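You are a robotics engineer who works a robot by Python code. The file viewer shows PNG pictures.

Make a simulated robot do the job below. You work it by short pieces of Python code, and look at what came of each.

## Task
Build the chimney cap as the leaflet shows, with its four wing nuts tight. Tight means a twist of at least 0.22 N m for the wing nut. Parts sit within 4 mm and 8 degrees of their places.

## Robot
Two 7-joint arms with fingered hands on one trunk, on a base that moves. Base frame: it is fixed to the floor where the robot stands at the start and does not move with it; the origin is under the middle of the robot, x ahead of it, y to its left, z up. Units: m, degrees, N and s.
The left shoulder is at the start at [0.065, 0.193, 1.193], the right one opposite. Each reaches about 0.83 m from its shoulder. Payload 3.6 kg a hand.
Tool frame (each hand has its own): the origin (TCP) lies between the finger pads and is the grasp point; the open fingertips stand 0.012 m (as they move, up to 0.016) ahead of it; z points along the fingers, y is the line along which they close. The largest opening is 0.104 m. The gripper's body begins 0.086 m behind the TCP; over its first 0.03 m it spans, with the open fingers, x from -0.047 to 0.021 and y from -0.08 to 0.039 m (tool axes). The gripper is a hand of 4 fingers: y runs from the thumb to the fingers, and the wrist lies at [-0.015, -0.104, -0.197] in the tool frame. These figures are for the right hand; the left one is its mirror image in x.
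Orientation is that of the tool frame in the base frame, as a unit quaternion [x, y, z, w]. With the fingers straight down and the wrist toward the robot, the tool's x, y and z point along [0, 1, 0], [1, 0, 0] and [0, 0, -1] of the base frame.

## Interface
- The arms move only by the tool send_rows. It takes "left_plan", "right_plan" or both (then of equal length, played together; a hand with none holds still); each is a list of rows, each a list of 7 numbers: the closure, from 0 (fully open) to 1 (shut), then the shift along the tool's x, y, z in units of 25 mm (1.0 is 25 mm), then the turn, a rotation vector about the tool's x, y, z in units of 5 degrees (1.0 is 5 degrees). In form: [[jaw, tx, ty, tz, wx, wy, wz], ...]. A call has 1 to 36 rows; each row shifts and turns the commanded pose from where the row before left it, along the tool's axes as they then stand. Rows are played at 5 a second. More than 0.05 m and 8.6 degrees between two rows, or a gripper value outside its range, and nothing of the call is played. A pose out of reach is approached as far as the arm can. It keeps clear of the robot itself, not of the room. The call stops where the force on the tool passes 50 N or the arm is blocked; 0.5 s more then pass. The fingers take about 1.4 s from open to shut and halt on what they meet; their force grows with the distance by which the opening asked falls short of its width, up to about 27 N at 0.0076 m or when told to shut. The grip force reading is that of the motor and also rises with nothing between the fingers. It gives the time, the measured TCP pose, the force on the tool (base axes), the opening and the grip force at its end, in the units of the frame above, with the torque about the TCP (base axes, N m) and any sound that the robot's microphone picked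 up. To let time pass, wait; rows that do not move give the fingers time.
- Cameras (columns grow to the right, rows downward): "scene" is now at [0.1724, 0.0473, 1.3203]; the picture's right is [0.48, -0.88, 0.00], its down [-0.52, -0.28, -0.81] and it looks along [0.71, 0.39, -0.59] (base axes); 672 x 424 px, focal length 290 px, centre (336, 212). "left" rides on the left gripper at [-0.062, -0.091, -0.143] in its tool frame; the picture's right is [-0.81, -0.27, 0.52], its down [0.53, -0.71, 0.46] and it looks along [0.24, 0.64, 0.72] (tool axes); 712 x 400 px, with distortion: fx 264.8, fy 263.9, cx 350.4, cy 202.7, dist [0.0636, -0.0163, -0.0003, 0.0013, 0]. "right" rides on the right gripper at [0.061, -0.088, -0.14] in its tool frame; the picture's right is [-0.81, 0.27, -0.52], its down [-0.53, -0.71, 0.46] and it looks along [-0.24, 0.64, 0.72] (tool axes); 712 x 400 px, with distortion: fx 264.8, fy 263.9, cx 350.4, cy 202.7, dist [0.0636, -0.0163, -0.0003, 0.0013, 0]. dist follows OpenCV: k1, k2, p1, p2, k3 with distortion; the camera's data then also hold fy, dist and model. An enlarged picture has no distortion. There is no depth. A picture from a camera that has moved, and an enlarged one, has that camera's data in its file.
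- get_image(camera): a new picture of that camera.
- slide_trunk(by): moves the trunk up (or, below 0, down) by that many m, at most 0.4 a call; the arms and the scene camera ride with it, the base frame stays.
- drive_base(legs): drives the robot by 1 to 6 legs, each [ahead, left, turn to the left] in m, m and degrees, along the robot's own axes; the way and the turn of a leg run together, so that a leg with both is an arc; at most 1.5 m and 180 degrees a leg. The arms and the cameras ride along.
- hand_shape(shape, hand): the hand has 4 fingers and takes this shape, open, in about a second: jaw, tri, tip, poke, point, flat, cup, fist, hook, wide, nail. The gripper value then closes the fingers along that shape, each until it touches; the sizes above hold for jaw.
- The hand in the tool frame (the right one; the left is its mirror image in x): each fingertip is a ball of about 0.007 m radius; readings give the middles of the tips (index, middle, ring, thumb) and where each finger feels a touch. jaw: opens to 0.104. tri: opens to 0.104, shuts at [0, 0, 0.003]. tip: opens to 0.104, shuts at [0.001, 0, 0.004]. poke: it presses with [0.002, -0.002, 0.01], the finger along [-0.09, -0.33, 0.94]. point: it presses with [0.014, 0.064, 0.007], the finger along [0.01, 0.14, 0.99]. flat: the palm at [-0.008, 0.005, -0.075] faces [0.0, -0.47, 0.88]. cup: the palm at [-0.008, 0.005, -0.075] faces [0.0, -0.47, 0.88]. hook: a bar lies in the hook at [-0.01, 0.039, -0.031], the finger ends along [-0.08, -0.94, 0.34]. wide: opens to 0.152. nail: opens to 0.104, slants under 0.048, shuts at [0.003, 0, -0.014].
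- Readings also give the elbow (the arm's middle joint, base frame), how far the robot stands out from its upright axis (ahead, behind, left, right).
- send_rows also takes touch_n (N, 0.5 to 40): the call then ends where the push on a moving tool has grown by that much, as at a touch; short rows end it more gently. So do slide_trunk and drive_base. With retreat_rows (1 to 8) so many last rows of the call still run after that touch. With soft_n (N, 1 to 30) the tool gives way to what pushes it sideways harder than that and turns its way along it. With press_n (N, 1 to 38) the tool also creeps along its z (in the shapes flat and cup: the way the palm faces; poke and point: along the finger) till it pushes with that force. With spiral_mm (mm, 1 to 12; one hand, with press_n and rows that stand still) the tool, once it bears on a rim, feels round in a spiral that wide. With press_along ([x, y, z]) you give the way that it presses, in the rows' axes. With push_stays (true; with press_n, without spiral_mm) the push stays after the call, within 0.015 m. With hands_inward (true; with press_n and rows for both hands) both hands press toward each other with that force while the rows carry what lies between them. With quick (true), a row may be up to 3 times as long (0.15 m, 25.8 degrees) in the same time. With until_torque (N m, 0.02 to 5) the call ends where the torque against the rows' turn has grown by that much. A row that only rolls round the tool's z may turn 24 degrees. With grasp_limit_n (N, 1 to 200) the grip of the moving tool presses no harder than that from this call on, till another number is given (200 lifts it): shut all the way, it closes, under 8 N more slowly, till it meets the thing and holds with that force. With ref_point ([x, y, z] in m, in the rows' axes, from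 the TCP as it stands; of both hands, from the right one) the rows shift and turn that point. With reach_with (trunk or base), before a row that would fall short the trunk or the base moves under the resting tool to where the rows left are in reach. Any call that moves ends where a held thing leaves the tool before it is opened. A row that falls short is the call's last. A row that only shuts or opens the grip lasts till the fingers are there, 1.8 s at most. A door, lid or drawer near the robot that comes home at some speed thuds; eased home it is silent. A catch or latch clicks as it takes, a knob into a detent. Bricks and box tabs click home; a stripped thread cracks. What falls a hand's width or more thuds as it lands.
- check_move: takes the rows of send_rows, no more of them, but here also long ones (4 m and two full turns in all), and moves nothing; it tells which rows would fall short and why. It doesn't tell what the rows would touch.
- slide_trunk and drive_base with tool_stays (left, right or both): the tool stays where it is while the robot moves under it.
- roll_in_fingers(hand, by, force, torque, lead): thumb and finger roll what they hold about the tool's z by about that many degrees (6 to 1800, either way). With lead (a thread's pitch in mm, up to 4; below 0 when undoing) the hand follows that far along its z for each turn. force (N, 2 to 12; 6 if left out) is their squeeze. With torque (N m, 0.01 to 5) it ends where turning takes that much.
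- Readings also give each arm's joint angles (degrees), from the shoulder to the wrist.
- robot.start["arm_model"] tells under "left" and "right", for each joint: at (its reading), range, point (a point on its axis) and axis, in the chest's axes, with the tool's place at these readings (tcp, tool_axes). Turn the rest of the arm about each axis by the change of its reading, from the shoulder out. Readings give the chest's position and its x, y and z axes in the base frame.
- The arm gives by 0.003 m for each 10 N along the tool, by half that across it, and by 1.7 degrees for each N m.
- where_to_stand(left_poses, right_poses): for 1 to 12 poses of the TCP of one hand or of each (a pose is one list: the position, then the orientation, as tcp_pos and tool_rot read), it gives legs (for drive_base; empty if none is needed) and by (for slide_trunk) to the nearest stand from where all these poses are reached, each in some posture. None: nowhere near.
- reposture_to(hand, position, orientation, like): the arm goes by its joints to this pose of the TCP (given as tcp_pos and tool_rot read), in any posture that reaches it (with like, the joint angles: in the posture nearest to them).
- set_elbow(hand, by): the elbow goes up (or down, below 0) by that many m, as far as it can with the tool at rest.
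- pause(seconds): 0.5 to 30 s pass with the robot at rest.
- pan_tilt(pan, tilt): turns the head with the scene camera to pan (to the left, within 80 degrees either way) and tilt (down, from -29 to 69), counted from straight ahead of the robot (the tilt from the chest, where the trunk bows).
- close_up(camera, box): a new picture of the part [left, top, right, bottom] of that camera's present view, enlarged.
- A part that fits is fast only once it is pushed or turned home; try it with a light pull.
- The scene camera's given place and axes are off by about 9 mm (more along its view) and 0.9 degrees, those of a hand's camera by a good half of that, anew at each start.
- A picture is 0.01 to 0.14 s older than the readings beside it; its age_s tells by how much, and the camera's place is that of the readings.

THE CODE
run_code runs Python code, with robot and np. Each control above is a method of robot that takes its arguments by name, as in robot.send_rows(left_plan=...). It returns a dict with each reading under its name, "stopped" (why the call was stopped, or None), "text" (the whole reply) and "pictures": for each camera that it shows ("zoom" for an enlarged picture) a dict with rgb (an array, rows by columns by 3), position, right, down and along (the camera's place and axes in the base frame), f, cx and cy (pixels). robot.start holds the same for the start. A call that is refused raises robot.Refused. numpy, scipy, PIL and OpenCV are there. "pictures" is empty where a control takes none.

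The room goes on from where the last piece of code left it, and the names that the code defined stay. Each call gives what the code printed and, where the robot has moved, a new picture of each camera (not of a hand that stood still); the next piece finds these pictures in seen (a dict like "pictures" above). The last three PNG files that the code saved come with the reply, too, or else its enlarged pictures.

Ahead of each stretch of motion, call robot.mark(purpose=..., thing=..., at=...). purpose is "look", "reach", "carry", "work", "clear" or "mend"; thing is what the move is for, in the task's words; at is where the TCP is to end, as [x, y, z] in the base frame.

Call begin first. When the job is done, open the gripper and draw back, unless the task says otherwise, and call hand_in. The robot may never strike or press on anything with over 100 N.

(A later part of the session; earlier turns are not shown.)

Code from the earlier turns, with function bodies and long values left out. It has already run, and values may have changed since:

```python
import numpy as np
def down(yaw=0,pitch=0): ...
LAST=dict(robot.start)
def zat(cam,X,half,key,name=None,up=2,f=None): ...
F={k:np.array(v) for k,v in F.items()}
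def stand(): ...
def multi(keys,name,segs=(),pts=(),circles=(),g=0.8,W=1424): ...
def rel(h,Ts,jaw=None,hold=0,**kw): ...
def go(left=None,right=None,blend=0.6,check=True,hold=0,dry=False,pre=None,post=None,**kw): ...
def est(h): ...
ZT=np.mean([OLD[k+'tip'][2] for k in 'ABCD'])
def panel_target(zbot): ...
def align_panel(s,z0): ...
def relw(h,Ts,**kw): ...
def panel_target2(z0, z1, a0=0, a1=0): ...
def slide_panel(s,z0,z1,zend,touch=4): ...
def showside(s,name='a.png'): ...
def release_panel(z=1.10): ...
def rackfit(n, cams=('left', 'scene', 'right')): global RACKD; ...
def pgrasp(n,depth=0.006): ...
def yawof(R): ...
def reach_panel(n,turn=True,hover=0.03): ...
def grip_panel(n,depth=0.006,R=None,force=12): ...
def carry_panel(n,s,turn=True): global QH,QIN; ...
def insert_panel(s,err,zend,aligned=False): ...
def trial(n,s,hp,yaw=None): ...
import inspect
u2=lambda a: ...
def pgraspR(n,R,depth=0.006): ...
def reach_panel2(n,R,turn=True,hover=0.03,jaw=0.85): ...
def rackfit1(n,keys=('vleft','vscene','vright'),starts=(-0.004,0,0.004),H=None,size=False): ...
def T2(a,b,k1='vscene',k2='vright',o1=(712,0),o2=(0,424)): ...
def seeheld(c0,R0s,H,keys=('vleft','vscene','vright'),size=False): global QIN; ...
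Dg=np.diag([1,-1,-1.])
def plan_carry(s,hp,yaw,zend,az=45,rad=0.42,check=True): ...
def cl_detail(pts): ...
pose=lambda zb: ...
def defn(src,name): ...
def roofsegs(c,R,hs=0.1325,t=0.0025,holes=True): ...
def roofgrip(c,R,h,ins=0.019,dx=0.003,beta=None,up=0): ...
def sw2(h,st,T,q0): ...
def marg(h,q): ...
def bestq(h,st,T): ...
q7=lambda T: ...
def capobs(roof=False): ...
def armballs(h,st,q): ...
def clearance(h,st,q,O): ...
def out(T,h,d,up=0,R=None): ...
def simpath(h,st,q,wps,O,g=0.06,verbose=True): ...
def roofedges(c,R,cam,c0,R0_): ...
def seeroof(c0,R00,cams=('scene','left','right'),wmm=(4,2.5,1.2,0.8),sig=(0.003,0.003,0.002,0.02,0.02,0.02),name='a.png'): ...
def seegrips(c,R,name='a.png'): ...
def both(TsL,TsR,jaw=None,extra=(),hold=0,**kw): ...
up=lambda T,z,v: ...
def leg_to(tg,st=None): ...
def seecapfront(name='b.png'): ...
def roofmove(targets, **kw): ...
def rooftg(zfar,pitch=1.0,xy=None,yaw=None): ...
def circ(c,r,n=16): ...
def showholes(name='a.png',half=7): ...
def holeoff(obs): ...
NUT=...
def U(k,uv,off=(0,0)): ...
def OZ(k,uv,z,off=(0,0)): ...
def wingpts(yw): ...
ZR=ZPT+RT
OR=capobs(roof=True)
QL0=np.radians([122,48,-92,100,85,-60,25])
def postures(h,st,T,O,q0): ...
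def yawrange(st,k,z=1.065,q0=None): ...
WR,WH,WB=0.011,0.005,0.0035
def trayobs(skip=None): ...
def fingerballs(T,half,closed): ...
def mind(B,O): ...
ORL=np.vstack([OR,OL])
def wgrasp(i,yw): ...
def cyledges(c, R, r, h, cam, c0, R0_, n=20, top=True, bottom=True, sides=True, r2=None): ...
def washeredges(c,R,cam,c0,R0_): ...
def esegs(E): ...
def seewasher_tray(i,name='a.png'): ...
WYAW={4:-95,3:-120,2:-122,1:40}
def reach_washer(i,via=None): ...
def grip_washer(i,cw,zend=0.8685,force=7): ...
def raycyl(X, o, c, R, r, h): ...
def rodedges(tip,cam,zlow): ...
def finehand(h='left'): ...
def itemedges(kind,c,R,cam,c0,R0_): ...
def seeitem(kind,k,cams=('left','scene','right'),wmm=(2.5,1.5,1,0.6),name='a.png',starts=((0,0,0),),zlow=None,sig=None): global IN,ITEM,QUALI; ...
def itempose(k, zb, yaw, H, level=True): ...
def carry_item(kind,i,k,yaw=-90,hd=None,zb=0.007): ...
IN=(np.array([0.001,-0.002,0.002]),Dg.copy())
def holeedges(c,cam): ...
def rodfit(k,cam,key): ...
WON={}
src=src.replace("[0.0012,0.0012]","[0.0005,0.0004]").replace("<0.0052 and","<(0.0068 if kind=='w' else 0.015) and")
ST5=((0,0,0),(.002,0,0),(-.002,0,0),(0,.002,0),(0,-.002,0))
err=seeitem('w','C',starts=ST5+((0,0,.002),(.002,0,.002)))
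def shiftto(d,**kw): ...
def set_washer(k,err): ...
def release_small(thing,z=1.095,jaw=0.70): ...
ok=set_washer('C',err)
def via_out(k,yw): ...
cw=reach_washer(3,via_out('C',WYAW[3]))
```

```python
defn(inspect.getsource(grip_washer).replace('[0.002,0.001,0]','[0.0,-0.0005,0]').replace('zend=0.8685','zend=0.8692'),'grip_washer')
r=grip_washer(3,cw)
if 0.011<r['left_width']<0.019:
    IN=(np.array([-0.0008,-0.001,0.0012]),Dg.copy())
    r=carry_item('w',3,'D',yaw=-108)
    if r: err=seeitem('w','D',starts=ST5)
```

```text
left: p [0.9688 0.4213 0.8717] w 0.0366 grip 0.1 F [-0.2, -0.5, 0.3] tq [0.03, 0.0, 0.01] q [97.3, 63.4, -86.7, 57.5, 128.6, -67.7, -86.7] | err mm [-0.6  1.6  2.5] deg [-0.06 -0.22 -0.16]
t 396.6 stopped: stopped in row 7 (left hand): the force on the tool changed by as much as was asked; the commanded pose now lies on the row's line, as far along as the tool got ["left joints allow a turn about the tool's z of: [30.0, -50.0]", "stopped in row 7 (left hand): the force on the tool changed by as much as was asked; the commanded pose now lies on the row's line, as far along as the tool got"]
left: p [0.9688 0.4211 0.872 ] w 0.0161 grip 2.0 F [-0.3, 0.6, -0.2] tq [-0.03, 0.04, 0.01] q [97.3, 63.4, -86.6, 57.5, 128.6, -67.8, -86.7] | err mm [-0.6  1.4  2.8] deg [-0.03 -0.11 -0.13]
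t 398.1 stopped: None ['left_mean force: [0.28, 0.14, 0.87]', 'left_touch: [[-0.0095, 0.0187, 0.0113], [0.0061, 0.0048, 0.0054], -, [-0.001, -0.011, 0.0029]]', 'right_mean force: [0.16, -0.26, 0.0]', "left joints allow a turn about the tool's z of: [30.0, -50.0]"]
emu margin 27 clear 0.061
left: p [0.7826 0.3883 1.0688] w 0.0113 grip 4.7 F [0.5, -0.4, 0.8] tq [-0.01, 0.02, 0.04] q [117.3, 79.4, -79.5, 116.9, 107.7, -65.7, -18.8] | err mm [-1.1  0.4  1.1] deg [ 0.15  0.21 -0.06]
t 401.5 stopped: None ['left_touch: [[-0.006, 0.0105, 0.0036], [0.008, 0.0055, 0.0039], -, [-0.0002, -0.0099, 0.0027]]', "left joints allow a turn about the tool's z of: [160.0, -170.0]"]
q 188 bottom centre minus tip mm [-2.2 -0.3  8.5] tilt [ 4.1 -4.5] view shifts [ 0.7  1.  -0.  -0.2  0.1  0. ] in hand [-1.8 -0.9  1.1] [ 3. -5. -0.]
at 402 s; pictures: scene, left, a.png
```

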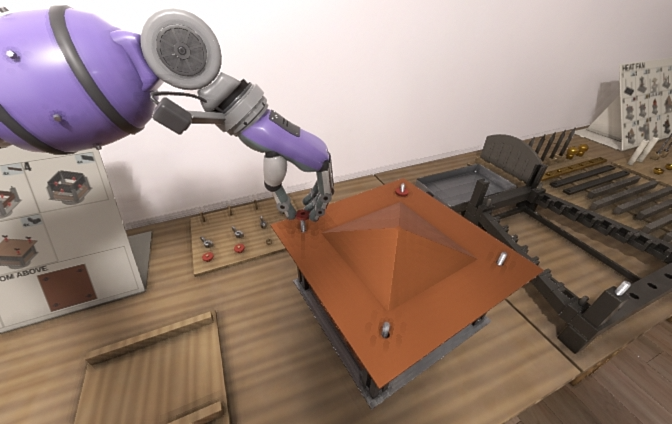

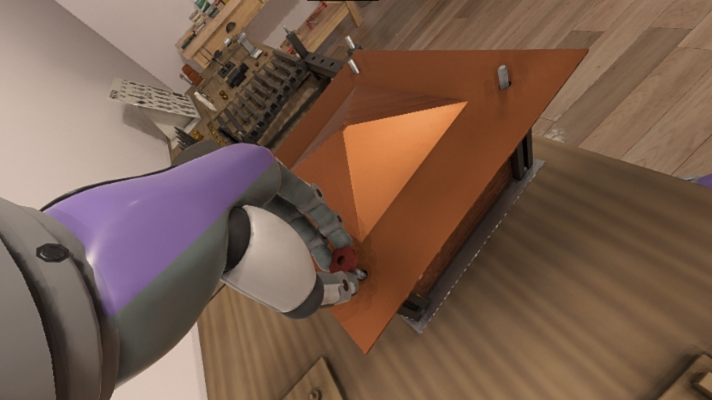

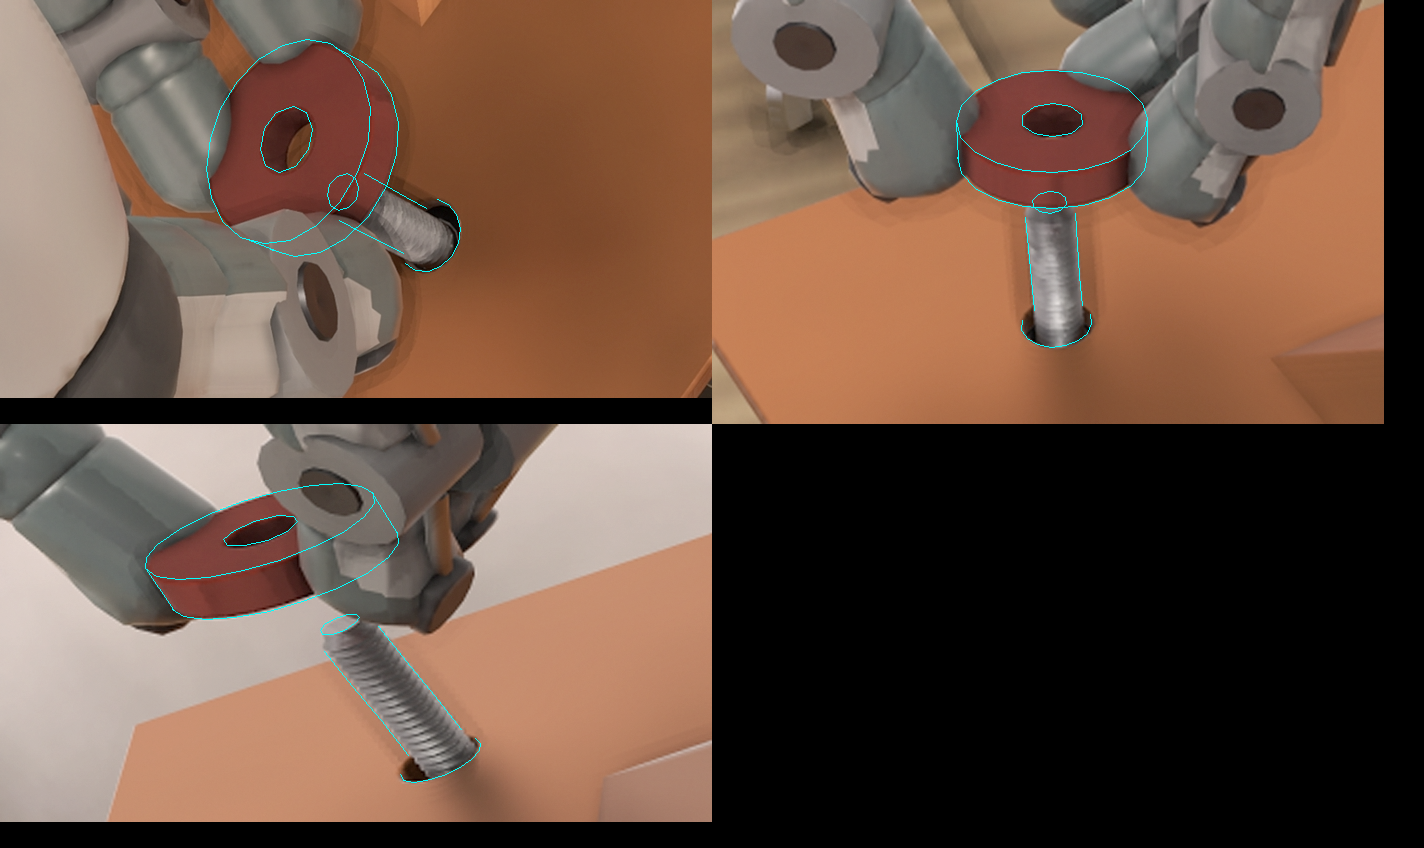

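```python
ok=set_washer('D',err);print(ok)
if ok:
    r=release_small('washer',z=1.078,jaw=0.66);WON['D']=True
    zat('scene',F['Dtip']-[0,0,0.012],12,'k1');zat('right',F['Dtip']-[0,0,0.012],12,'k2');multi(['k1','k2'],'c.png')
    cw=reach_washer(2,via_out('D',WYAW[2]))
```

```text
left: p [0.7865 0.3885 1.0608] w 0.0112 grip 4.7 F [0.7, 0.5, 0.1] tq [0.0, 0.01, -0.03] q [116.3, 79.7, -79.9, 116.6, 107.4, -64.8, -19.9] | err mm [ 1.4  1.2 -1.3] deg [0.07 0.05 0.09]
t 402.2 stopped: None ['left_touch: [[-0.0061, 0.01, 0.0042], [0.0081, 0.0046, 0.0044], -, [-0.0004, -0.0104, 0.0034]]', "left joints allow a turn about the tool's z of: [160.0, -170.0]"]
q 168 bottom centre minus tip mm [ 0.4 -0.   0.5] tilt [ 2.7 -5.3] view shifts [-0.5  0.6  0.1 -0.  -0.1  0.2] in hand [-2.7  0.6  1.5] [ 4.2 -3.9 -0.1]
left: p [0.7851 0.3888 1.0503] w 0.0118 grip 5.1 F [0.6, 0.0, 0.9] tq [-0.02, -0.02, 0.01] q [114.7, 80.0, -80.5, 117.0, 106.5, -63.0, -20.4] | err mm [-1.1  0.5  1.9] deg [0.01 0.05 0.14]
t 403.7 stopped: None ['left_touch: [[-0.0053, 0.0099, 0.005], [0.0073, 0.0052, 0.0089], -, [-0.0006, -0.0095, 0.0031]]', "left joints allow a turn about the tool's z of: [170.0, -170.0]"]
washer bottom over the roof mm 6.7
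True
left: p [0.7849 0.3889 1.0774] w 0.0364 grip 0.0 F [1.2, -0.2, 0.4] tq [-0.02, 0.01, -0.03] q [117.1, 79.2, -77.7, 116.2, 108.4, -67.2, -18.9] | err mm [-0.8  1.2 -0.6] deg [-0.15 -0.07  0.04]
t 405.9 stopped: None ["left joints allow a turn about the tool's z of: [160.0, -180.0]"]
emu margin 26 clear 0.039
left: p [0.9666 0.4904 0.8915] w 0.0364 grip 0.0 F [0.0, 0.8, -0.5] tq [0.03, 0.01, -0.02] q [95.2, 74.7, -81.9, 66.2, 127.8, -72.2, -88.6] | err mm [ 0.2  1.2 -1.3] deg [ 0.08 -0.14  0.31]
t 409.2 stopped: None ["left joints allow a turn about the tool's z of: [90.0, -230.0]"]
washer 2 off mm [ 1.4 -1.2 -1. ] q 37
at 409 s; pictures: scene, left, b.png, c.png, a.png
```

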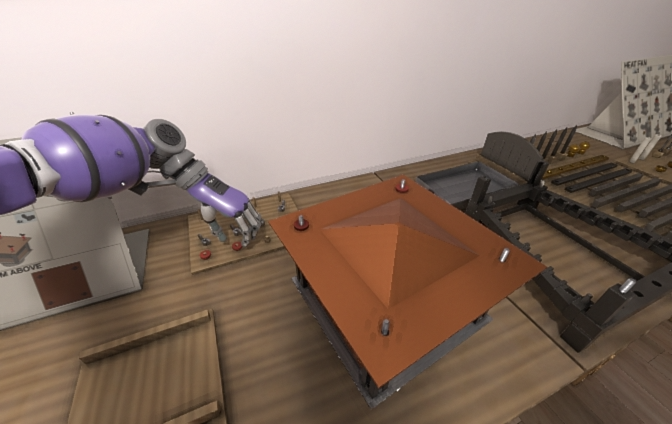

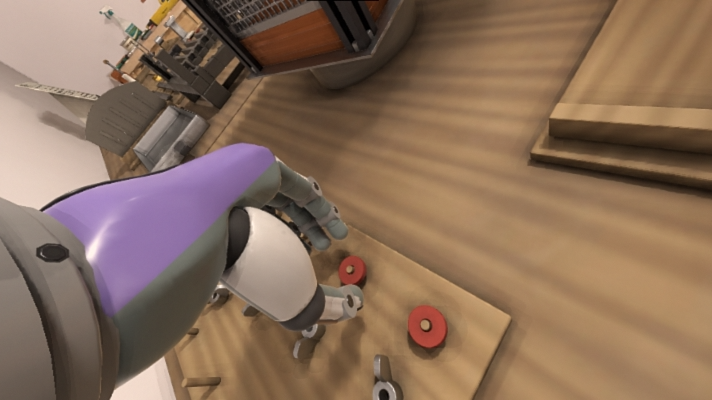

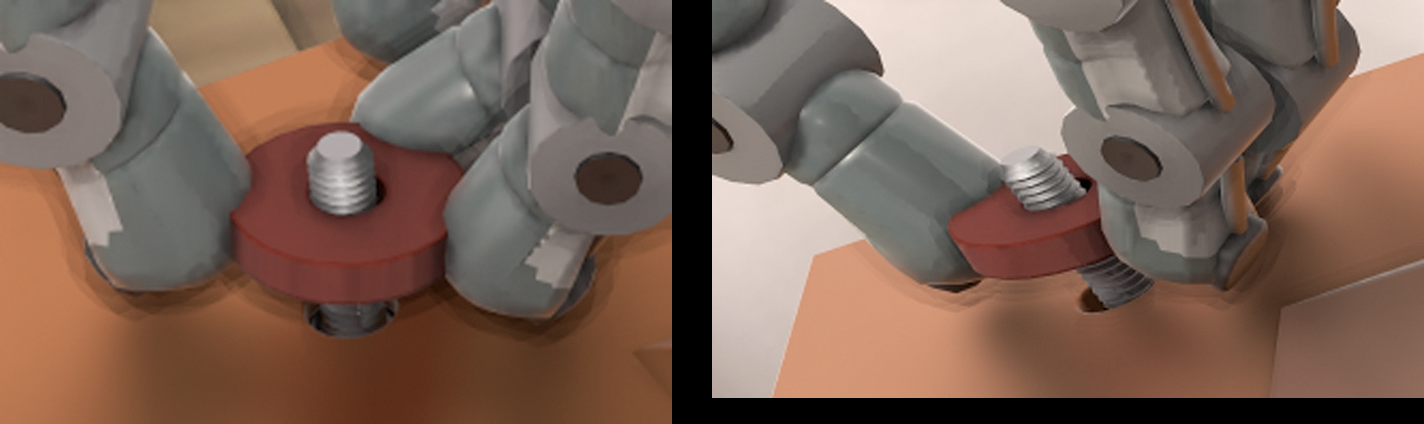

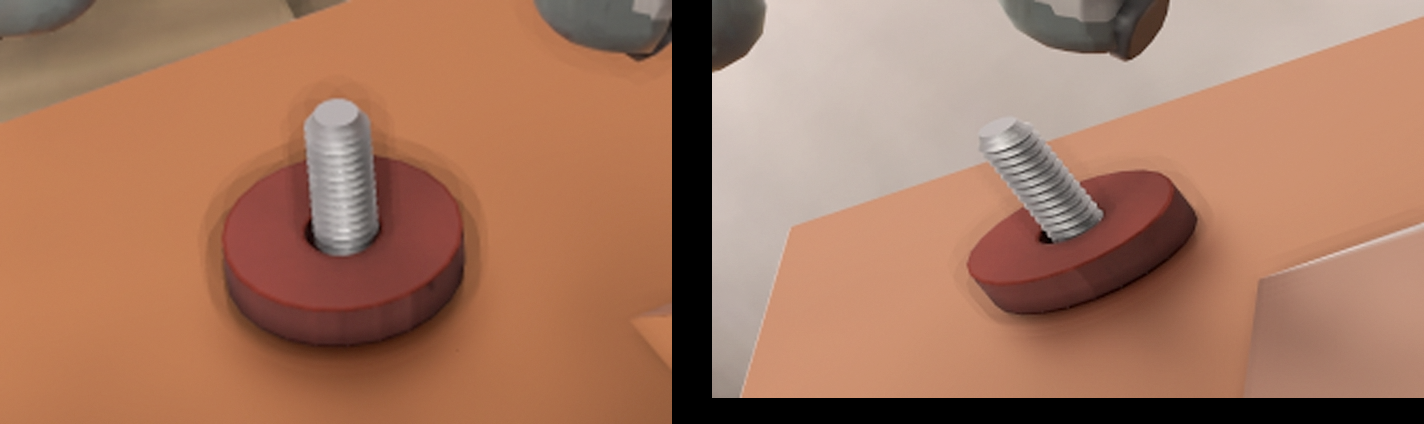

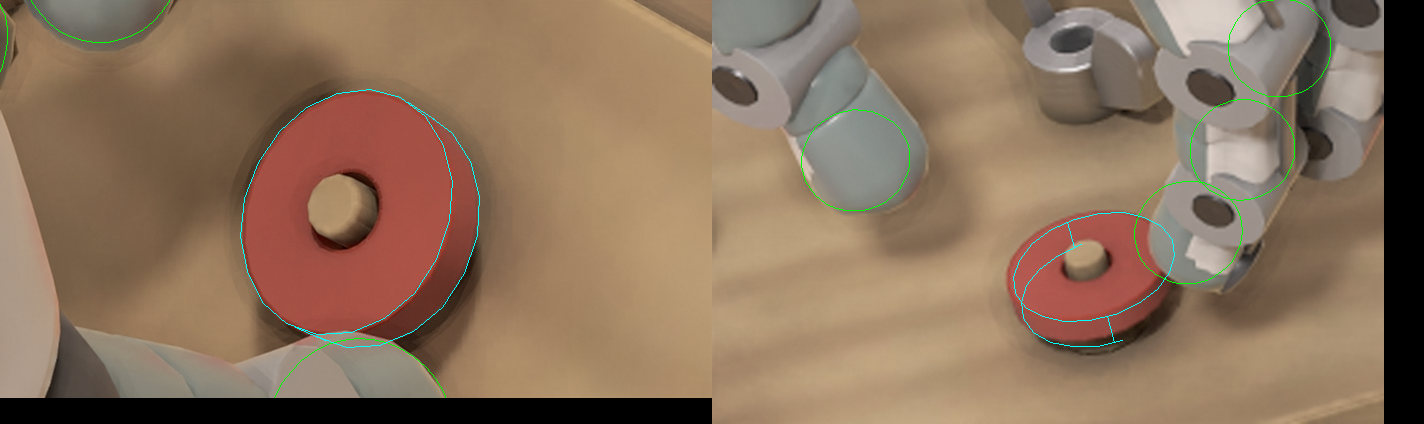

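```python
r=grip_washer(2,cw,zend=0.8705,force=8)
if 0.011<r['left_width']<0.019:
    IN=(np.array([-0.001,-0.001,0.0012]),Dg.copy())
    r=carry_item('w',2,'B',yaw=-92)
    if r: err=seeitem('w','B',starts=ST5)
```

```text
left: p [0.9683 0.4872 0.8717] w 0.0364 grip 0.0 F [-0.5, -0.8, 0.4] tq [-0.01, 0.03, 0.0] q [93.0, 72.5, -81.8, 63.3, 128.5, -71.2, -91.1] | err mm [-0.4  1.5  1.2] deg [ 0.08 -0.14 -0.16]
t 410.9 stopped: None ["left joints allow a turn about the tool's z of: [90.0, -50.0]"]
left: p [0.968  0.4868 0.872 ] w 0.0149 grip 1.1 F [-1.7, -0.3, -0.1] tq [0.01, 0.0, 0.03] q [93.0, 72.5, -81.8, 63.3, 128.5, -71.2, -91.1] | err mm [-0.7  1.1  1.5] deg [ 0.11 -0.03 -0.16]
t 412.1 stopped: None ['left_mean force: [-0.1, -0.31, 0.34]', 'left_touch: [[-0.0025, 0.0081, 0.0033], [0.0055, 0.0051, 0.0049], -, -]', 'right_mean force: [-0.04, 0.3, 0.1]', "left joints allow a turn about the tool's z of: [90.0, -50.0]"]
emu margin 28 clear 0.048
left: p [0.6225 0.1726 1.0688] w 0.0135 grip 5.7 F [0.2, 0.6, -1.2] tq [0.01, 0.04, -0.01] q [121.8, 33.2, -83.6, 108.5, 74.9, -67.6, 39.6] | err mm [-1.   0.1  1.1] deg [-0.34  0.24 -0.18]
t 417.3 stopped: None ['left_touch: [[-0.0032, 0.0077, 0.0051], [0.007, 0.0051, 0.004], -, [0.0015, -0.0132, 0.003]]', "left joints allow a turn about the tool's z of: [130.0, -170.0]"]
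q 179 bottom centre minus tip mm [1.1 1.2 7.7] tilt [-1.9  0.7] view shifts [ 0.7 -1.1  0.1  0.2 -0.3 -0.2] in hand [ 0.4 -2.6  0. ] [-0.4  2.1  0. ]
at 417 s; pictures: scene, left, a.png
```

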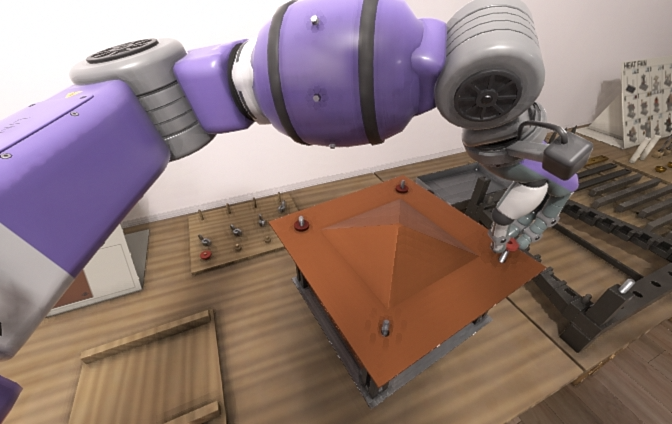

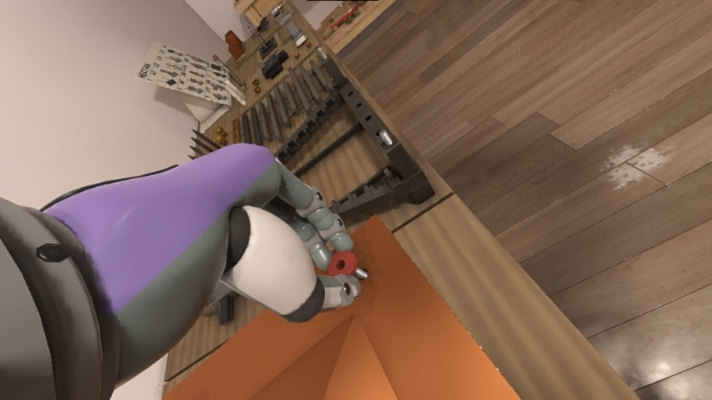

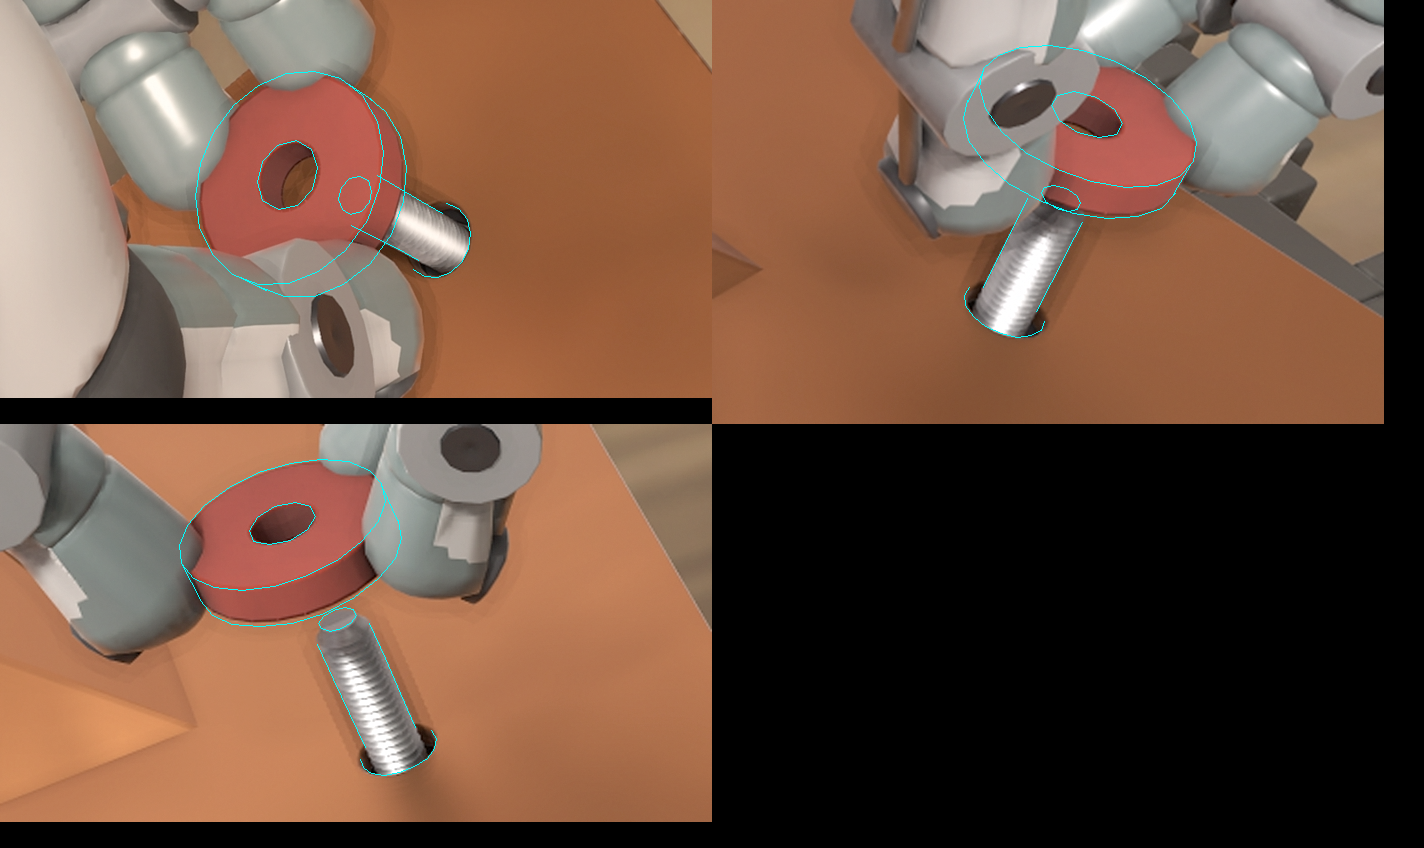

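```python
ok=set_washer('B',err);print(ok)
if ok:
    r=release_small('washer',z=1.078,jaw=0.66);WON['B']=True
    zat('scene',F['Btip']-[0,0,0.012],14,'k1');zat('right',F['Btip']-[0,0,0.012],14,'k2');multi(['k1','k2'],'c.png')
    via=[(np.array([0.74,0.30,1.125]),down(-60),0.9),(np.array([0.91,0.48,1.08]),down(-5),0.9)]
    cw=reach_washer(1,via)
```

```text
left: p [0.6223 0.1727 1.0617] w 0.0135 grip 5.7 F [0.3, -0.7, 0.3] tq [0.06, -0.01, -0.01] q [121.1, 33.0, -83.9, 108.7, 73.9, -67.3, 40.1] | err mm [0.5 1.7 0.6] deg [-0.1  -0.07  0.02]
t 418.0 stopped: None ['left_touch: [[-0.0033, 0.0085, 0.0038], [0.0074, 0.0051, 0.0038], -, [0.0013, -0.0129, 0.004]]', "left joints allow a turn about the tool's z of: [130.0, -170.0]"]
q 144 bottom centre minus tip mm [0.5 0.1 1.1] tilt [-2.   0.5] view shifts [ 0.2 -0.7  0.2  0.1 -0.2 -0.1] in hand [ 0.5 -1.6  1.5] [-0.2  2.2  0. ]
left: p [0.6227 0.1715 1.0486] w 0.0131 grip 5.7 F [-0.6, 0.2, 0.9] tq [-0.02, -0.02, -0.04] q [121.1, 33.3, -85.9, 109.2, 72.8, -65.5, 40.9] | err mm [ 0.9 -0.5  0.2] deg [-0.09 -0.07  0.03]
t 419.7 stopped: None ['left_touch: [[-0.0032, 0.0071, 0.0051], [0.0053, 0.0064, 0.0034], -, [0.0007, -0.0125, 0.003]]', "left joints allow a turn about the tool's z of: [140.0, -170.0]"]
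washer bottom over the roof mm 7.1
True
left: p [0.6215 0.171  1.076 ] w 0.0362 grip 0.0 F [-0.1, 0.4, 0.7] tq [0.02, -0.01, -0.03] q [123.4, 32.7, -83.6, 107.9, 76.3, -68.0, 39.5] | err mm [ 0.  -0.8 -2. ] deg [ 0.   -0.08  0.01]
t 421.9 stopped: None ["left joints allow a turn about the tool's z of: [120.0, -170.0]"]
emu margin 3 clear 0.043
left: p [0.966  0.5509 0.8928] w 0.036 grip 0.1 F [-0.3, 0.2, 0.9] tq [0.0, -0.02, -0.01] q [104.9, 79.0, -97.1, 106.2, 51.8, -94.1, 124.6] | err mm [-1.4  0.8  0. ] deg [0.  0.  0.2]
t 427.7 stopped: None ["left joints allow a turn about the tool's z of: [90.0, -70.0]"]
washer 1 off mm [-0.6  1.1 -0.2] q 44
at 428 s; pictures: scene, left, b.png, c.png, a.png
```

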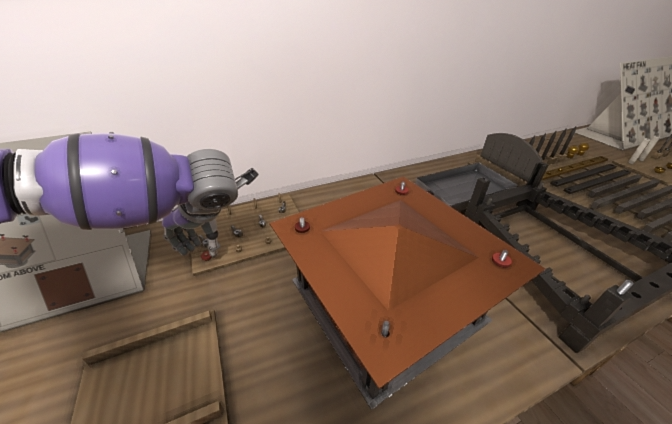

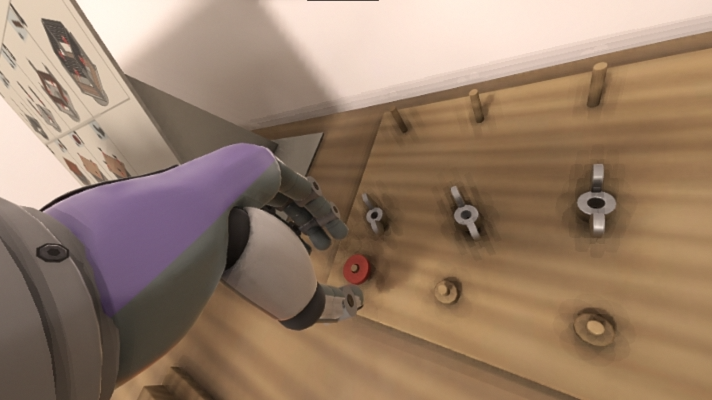

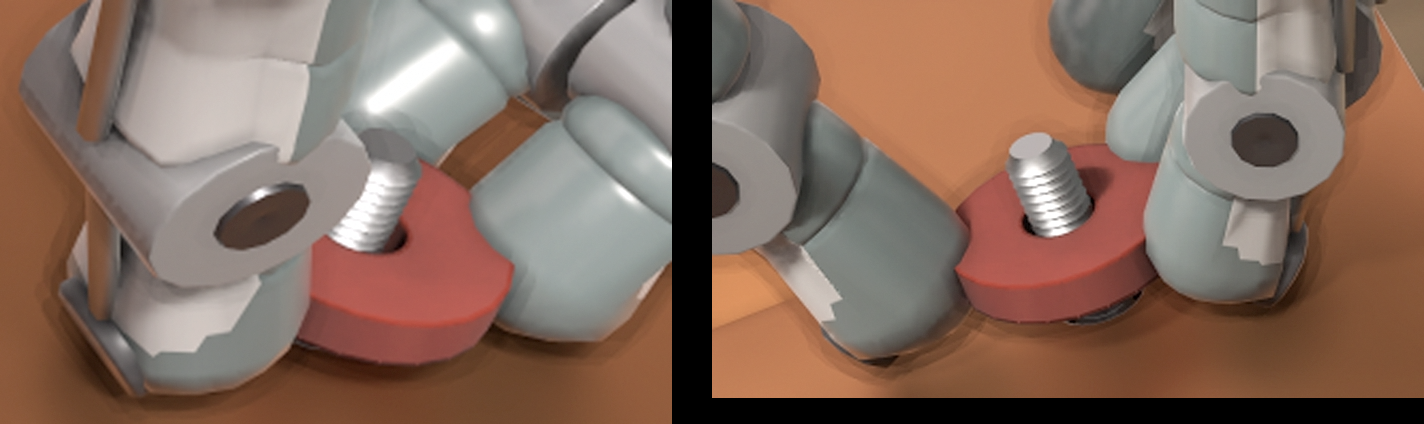

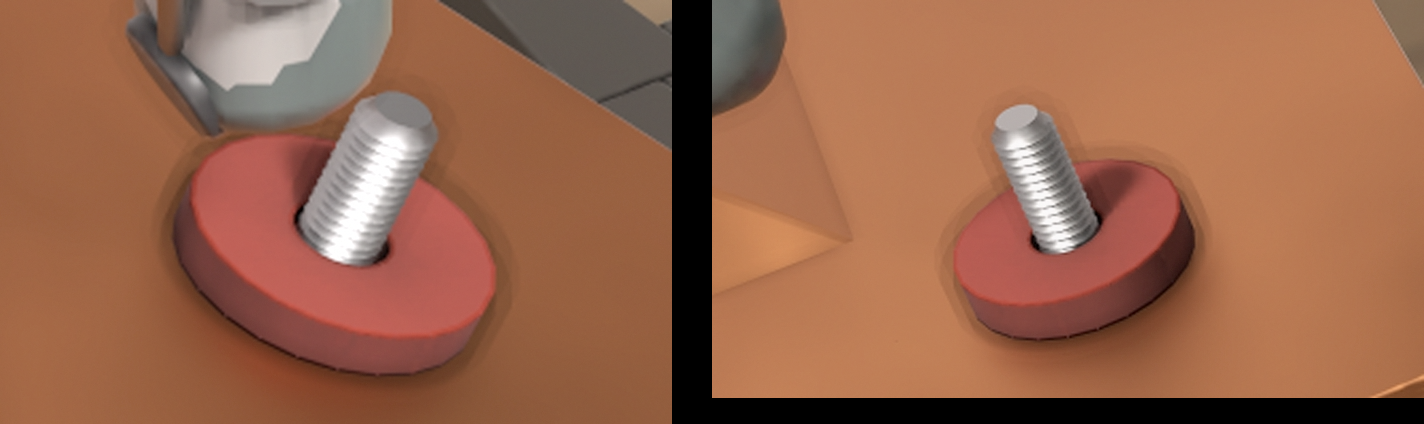

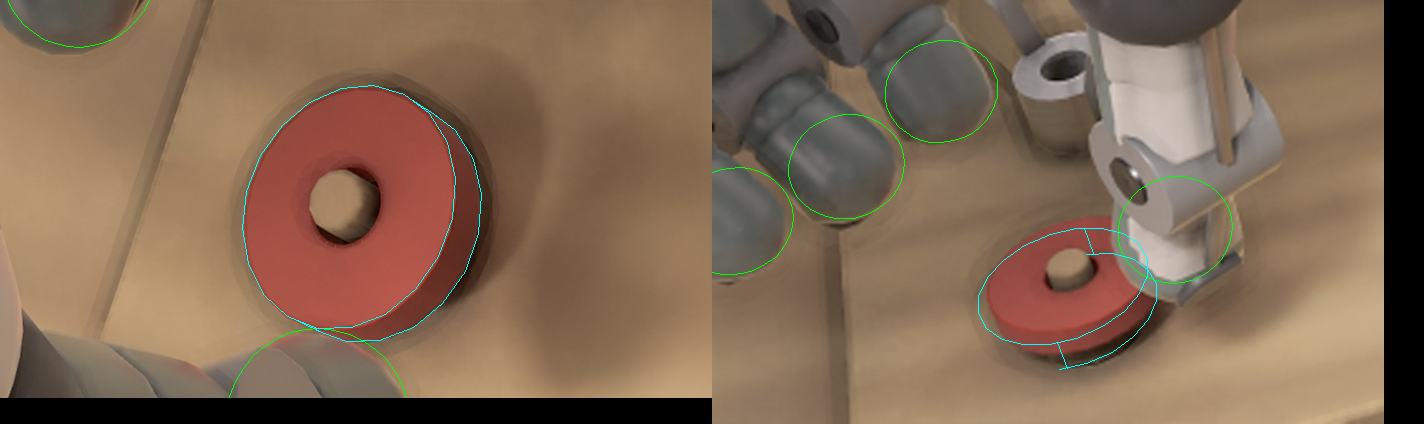

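```python
st=stand()
for hd in (-28,-20):
    s2=(st[0],st[1],hd)
    print(hd,'right',postures('right',s2,est('right'),OR,np.radians(LAST['right_joint angles'])))
    for yw in (-85,-100): print('  A',yw,postures('left',s2,(F['Atip']+[0,0,0.012],down(yw)),OR,QL0))
    print('  mid',postures('left',s2,(np.array([0.78,0.42,1.10]),down(-70)),OR,QL0))
    for i,yw in ((1,-54),(2,-60)): print('  n',i,yw,postures('left',s2,(np.r_[NUT[i][:2],0.871],down(yw)),ORL,QL0))
    print('  A',yawrange(s2,'A'),'D',yawrange(s2,'D'))
print('mid now',postures('left',st,(np.array([0.78,0.42,1.10]),down(-70)),OR,QL0),postures('left',st,(np.array([0.84,0.42,1.10]),down(-70)),OR,QL0))
```

```text
-28 right (13, np.float64(0.216), [157, 129, -92, 122, -63, 83, -158])
  A -85 (11, np.float64(0.031), [154, 25, -110, 133, 81, -42, 60])
  A -100 (15, np.float64(0.031), [150, 28, -109, 129, 94, -37, 32])
  mid (25, np.float64(0.051), [100, 40, -49, 116, 74, -90, 26])
  n 1 -54 (28, np.float64(0.041), [119, 51, -119, 74, 108, -28, -12])
  n 2 -60 (25, np.float64(0.07), [118, 38, -122, 62, 124, -29, -25])
  A [-1, 2, 12, 18, 14, 9, 12, 22, 35, 31, 20, 14, 11] D [8, 17, 20, 26, 26, 28, 38, 45, 31, 16, 6, 2, -1]
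-20 right (9, np.float64(0.216), [153, 138, -82, 120, -61, 88, -160])
  A -85 (17, np.float64(0.031), [149, 18, -105, 127, 84, -42, 53])
  A -100 (21, np.float64(0.031), [143, 21, -101, 123, 95, -41, 26])
  mid (30, np.float64(0.051), [106, 31, -58, 110, 75, -85, 23])
  n 1 -54 (55, np.float64(0.041), [104, 40, -92, 64, 94, -40, -13])
  n 2 -60 (47, np.float64(0.07), [103, 27, -89, 49, 99, -44, -24])
  A [-1, 1, 8, 16, 19, 14, 18, 29, 37, 28, 17, 8, 4] D [6, 13, 21, 26, 33, 35, 45, 44, 28, 11, -1, -1, -1]
mid now (11, np.float64(0.051), [156, 86, -107, 133, 88, -73, 32]) (23, np.float64(0.082), [118, 86, -71, 121, 89, -73, 20])
at 428 s; pictures: none, as the robot has not moved
```

```python
defn(inspect.getsource(grip_washer).replace("[[1.0,0,0,0,0,0,0]]","[[1.0,0,0,0,0,0,0]]*2"),'grip_washer')
for yw in (-150,-160,-170): print(yw,postures('left',st,(F['Atip']+[0,0,0.012],down(yw)),OR,np.radians([122,45,-90,110,125,-70,-50])))
r=grip_washer(1,cw,zend=0.8700,force=8)
if 0.011<r['left_width']<0.019:
    IN=(np.array([-0.0005,-0.0015,0.0012]),Dg.copy())
    r=carry_item('w',1,'A',yaw=-160)
    if r: err=seeitem('w','A',starts=ST5)
```

```text
-150 (15, np.float64(0.031), [149, 57, -113, 129, 129, -53, -39])
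-160 (19, np.float64(0.031), [149, 54, -115, 125, 136, -56, -53])
-170 (23, np.float64(0.031), [141, 52, -106, 121, 137, -64, -59])
left: p [0.9677 0.5542 0.871 ] w 0.0361 grip 0.1 F [0.1, 0.1, 1.0] tq [0.04, -0.01, -0.01] q [102.1, 78.1, -98.0, 104.3, 50.5, -91.0, 125.9] | err mm [1.  0.5 1. ] deg [0.  0.  0.2]
t 429.8 stopped: stopped in row 7 (left hand): the force on the tool changed by as much as was asked; the commanded pose now lies on the row's line, as far along as the tool got ['left_touch: [[-0.0102, 0.0262, 0.0124], -, -, -]', "left joints allow a turn about the tool's z of: [80.0, -70.0]", "stopped in row 7 (left hand): the force on the tool changed by as much as was asked; the commanded pose now lies on the row's line, as far along as the tool got"]
left: p [0.9677 0.5543 0.871 ] w 0.0129 grip 8.5 F [0.0, -0.4, 0.0] tq [0.01, -0.04, 0.01] q [102.1, 78.1, -98.0, 104.3, 50.5, -90.9, 125.9] | err mm [1.  0.6 1. ] deg [0.  0.  0.2]
t 431.5 stopped: None ['left_mean force: [0.46, 0.21, 0.92]', 'left_touch: [[-0.006, 0.0071, 0.0042], [0.0075, 0.0037, 0.0038], -, [-0.0009, -0.013, 0.0035]]', 'right_mean force: [-0.11, -0.01, -0.02]', "left joints allow a turn about the tool's z of: [80.0, -70.0]"]
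emu margin 16 clear 0.054
Traceback (most recent call last):
  File "code160", line 6, in <module>
    r=carry_item('w',1,'A',yaw=-160)
  File "code150", line 72, in carry_item
    r=go(left=w)
  File "code39", line 18, in go
    assert n<=36,n
           ^^^^^
AssertionError: 37
at 432 s; pictures: scene, left
```

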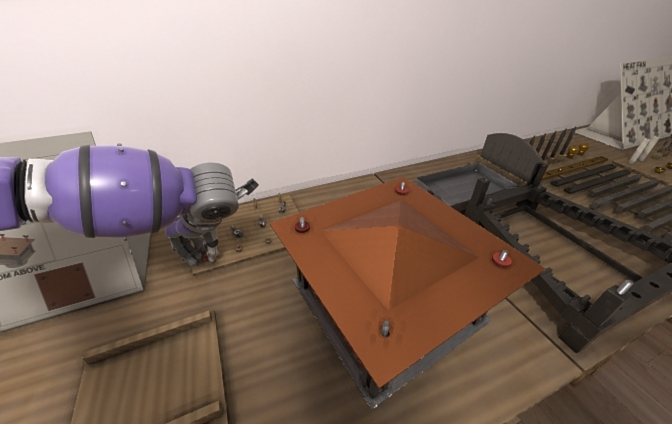

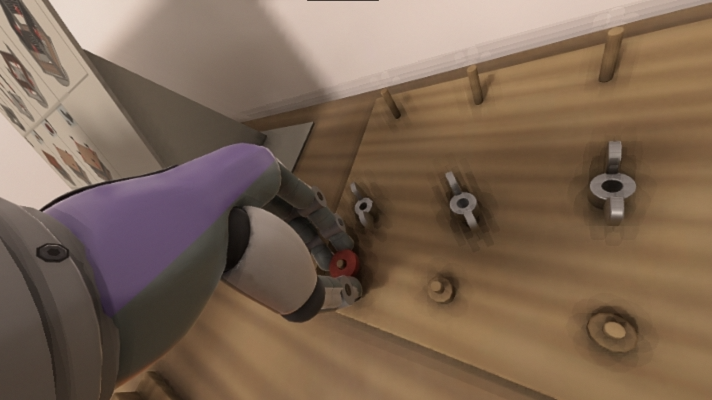

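```python
zat('left',NUT[1],40,'k3')
defn(inspect.getsource(carry_item).replace("down(y0+0.4*(y1-y0)),0.9)","down(y0+0.4*(y1-y0)),0.98)").replace("G[1],0.85),(G[0],G[1],0.3)","G[1],0.95),(G[0],G[1],0.33)"),'carry_item')
r=carry_item('w',1,'A',yaw=-160)
if r:
    err=seeitem('w','A',starts=ST5)
    zat('scene',NUT[1],14,'k4');multi(['k3','k4'],'b.png',pts=[NUT[1]])
```

```text
emu margin 16 clear 0.054
left: p [0.5933 0.3618 1.0687] w 0.0102 grip 5.9 F [-0.2, -0.2, 0.1] tq [-0.02, 0.02, 0.01] q [119.2, 55.4, -79.7, 125.0, 121.8, -70.4, -39.1] | err mm [-0.6  1.1  1. ] deg [ 0.12 -0.23 -0.21]
t 438.8 stopped: None ['left_touch: [[-0.0048, 0.0071, 0.004], [0.0076, 0.0031, 0.0039], -, [-0.0012, -0.0134, 0.0026]]', "left joints allow a turn about the tool's z of: [160.0, -50.0]"]
q 113 bottom centre minus tip mm [0.7 3.  6.7] tilt [-3.  -1.6] view shifts [-1.   0.2 -0.1 -0.  -0.3  0.7] in hand [-2.6 -2.4  1.3] [ 3.1 -0.3 -0. ]
at 439 s; pictures: scene, left, a.png, b.png
```

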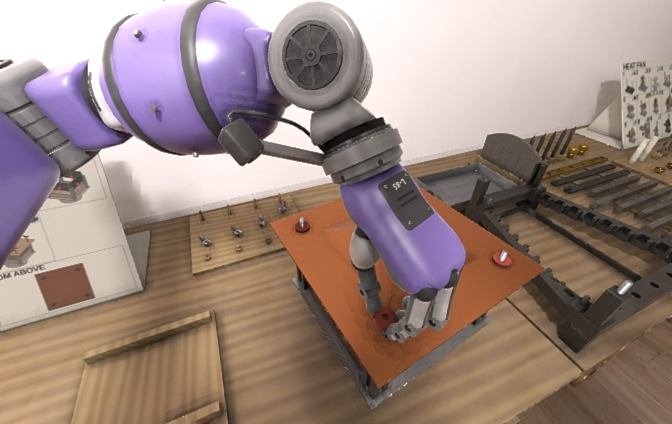

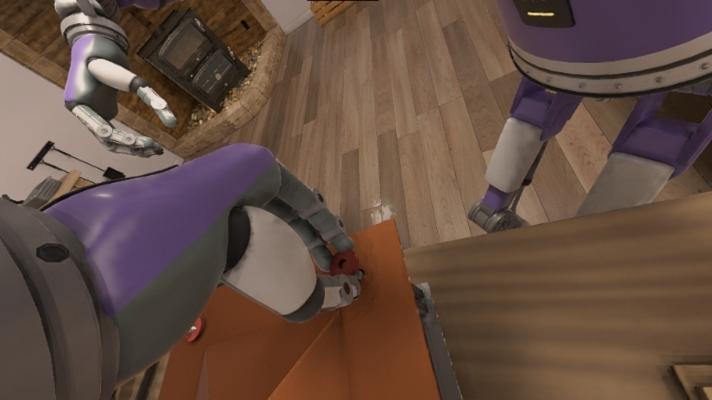

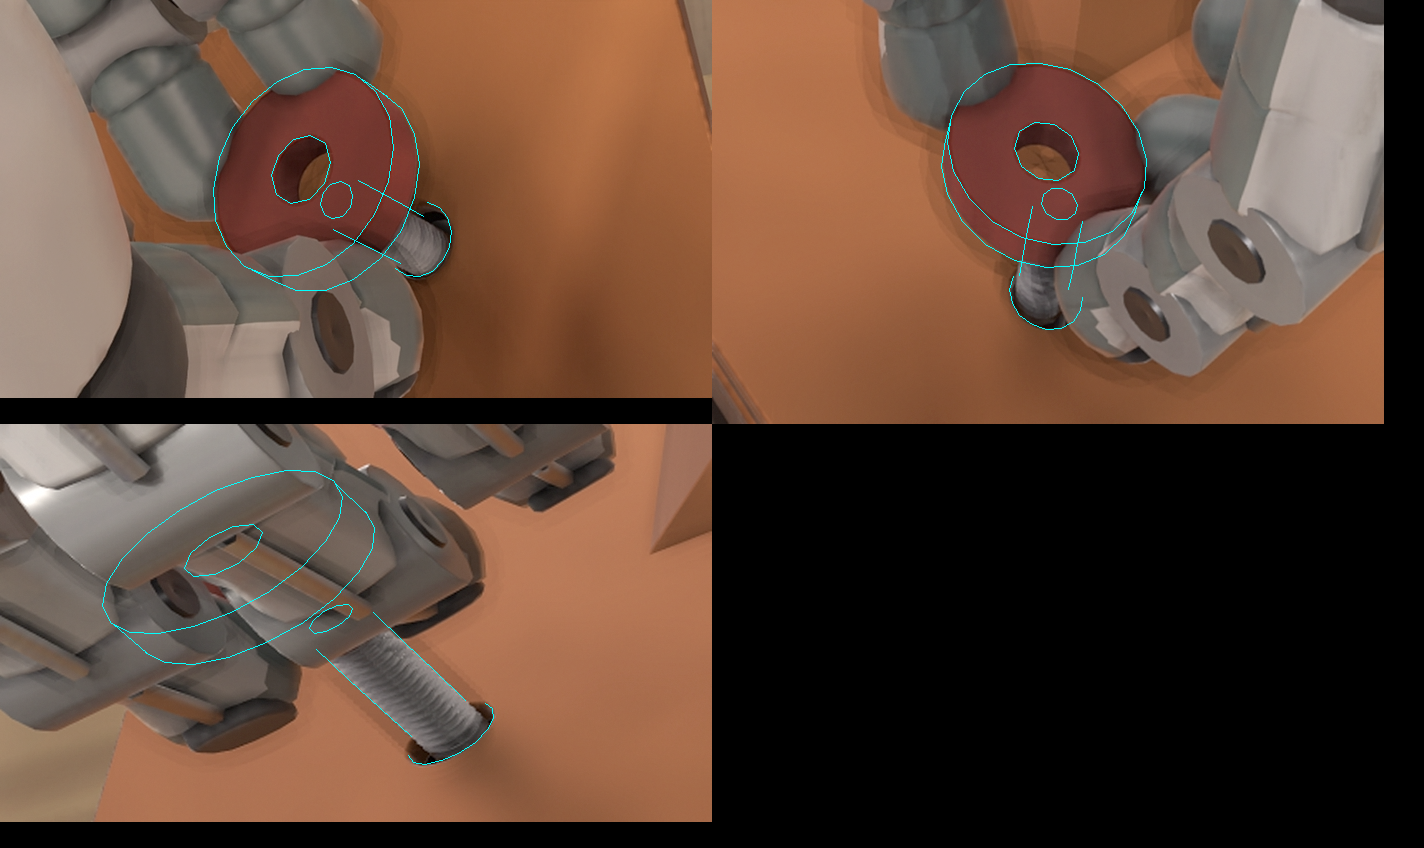

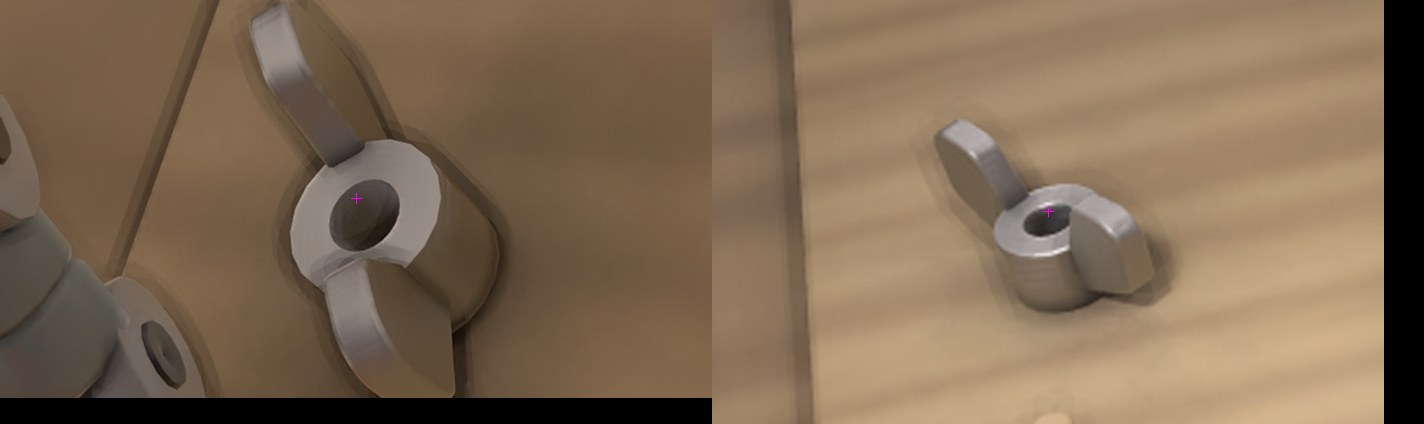

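```python
defn(inspect.getsource(set_washer).replace("QUALI<110","QUALI<70"),'set_washer')
ok=set_washer('A',err);print(ok)
```

```text
left: p [0.5921 0.359  1.0624] w 0.0099 grip 5.9 F [-1.2, 0.1, -0.2] tq [0.01, 0.01, 0.01] q [118.4, 54.9, -80.1, 124.9, 120.8, -69.7, -39.1] | err mm [-1.4  0.7  0.1] deg [-0.16 -0.    0.03]
t 439.6 stopped: None ['left_touch: [[-0.0052, 0.0077, 0.0043], [0.008, 0.0023, 0.0045], -, [-0.0014, -0.013, 0.0029]]', "left joints allow a turn about the tool's z of: [160.0, -50.0]"]
q 111 bottom centre minus tip mm [0.1 0.3 0.4] tilt [-0.6 -2.8] view shifts [-1.4  0.6 -0.2 -0.2 -0.4  0.8] in hand [-2.9 -2.8  1.9] [ 1.2 -2.3  0.1]
left: p [0.593  0.3596 1.0497] w 0.0099 grip 5.5 F [0.7, 0.2, 0.8] tq [-0.02, 0.02, -0.02] q [116.8, 55.1, -80.8, 125.4, 119.1, -68.7, -39.6] | err mm [-0.4  1.8  1.3] deg [-0.06  0.04  0.04]
t 441.3 stopped: None ['left_touch: [[-0.0048, 0.0072, 0.0038], [0.0078, 0.0026, 0.0061], -, [-0.001, -0.0135, 0.0028]]', "left joints allow a turn about the tool's z of: [160.0, -40.0]"]
washer bottom over the roof mm 7.3
True
at 441 s; pictures: scene, left, a.png, b.png
```

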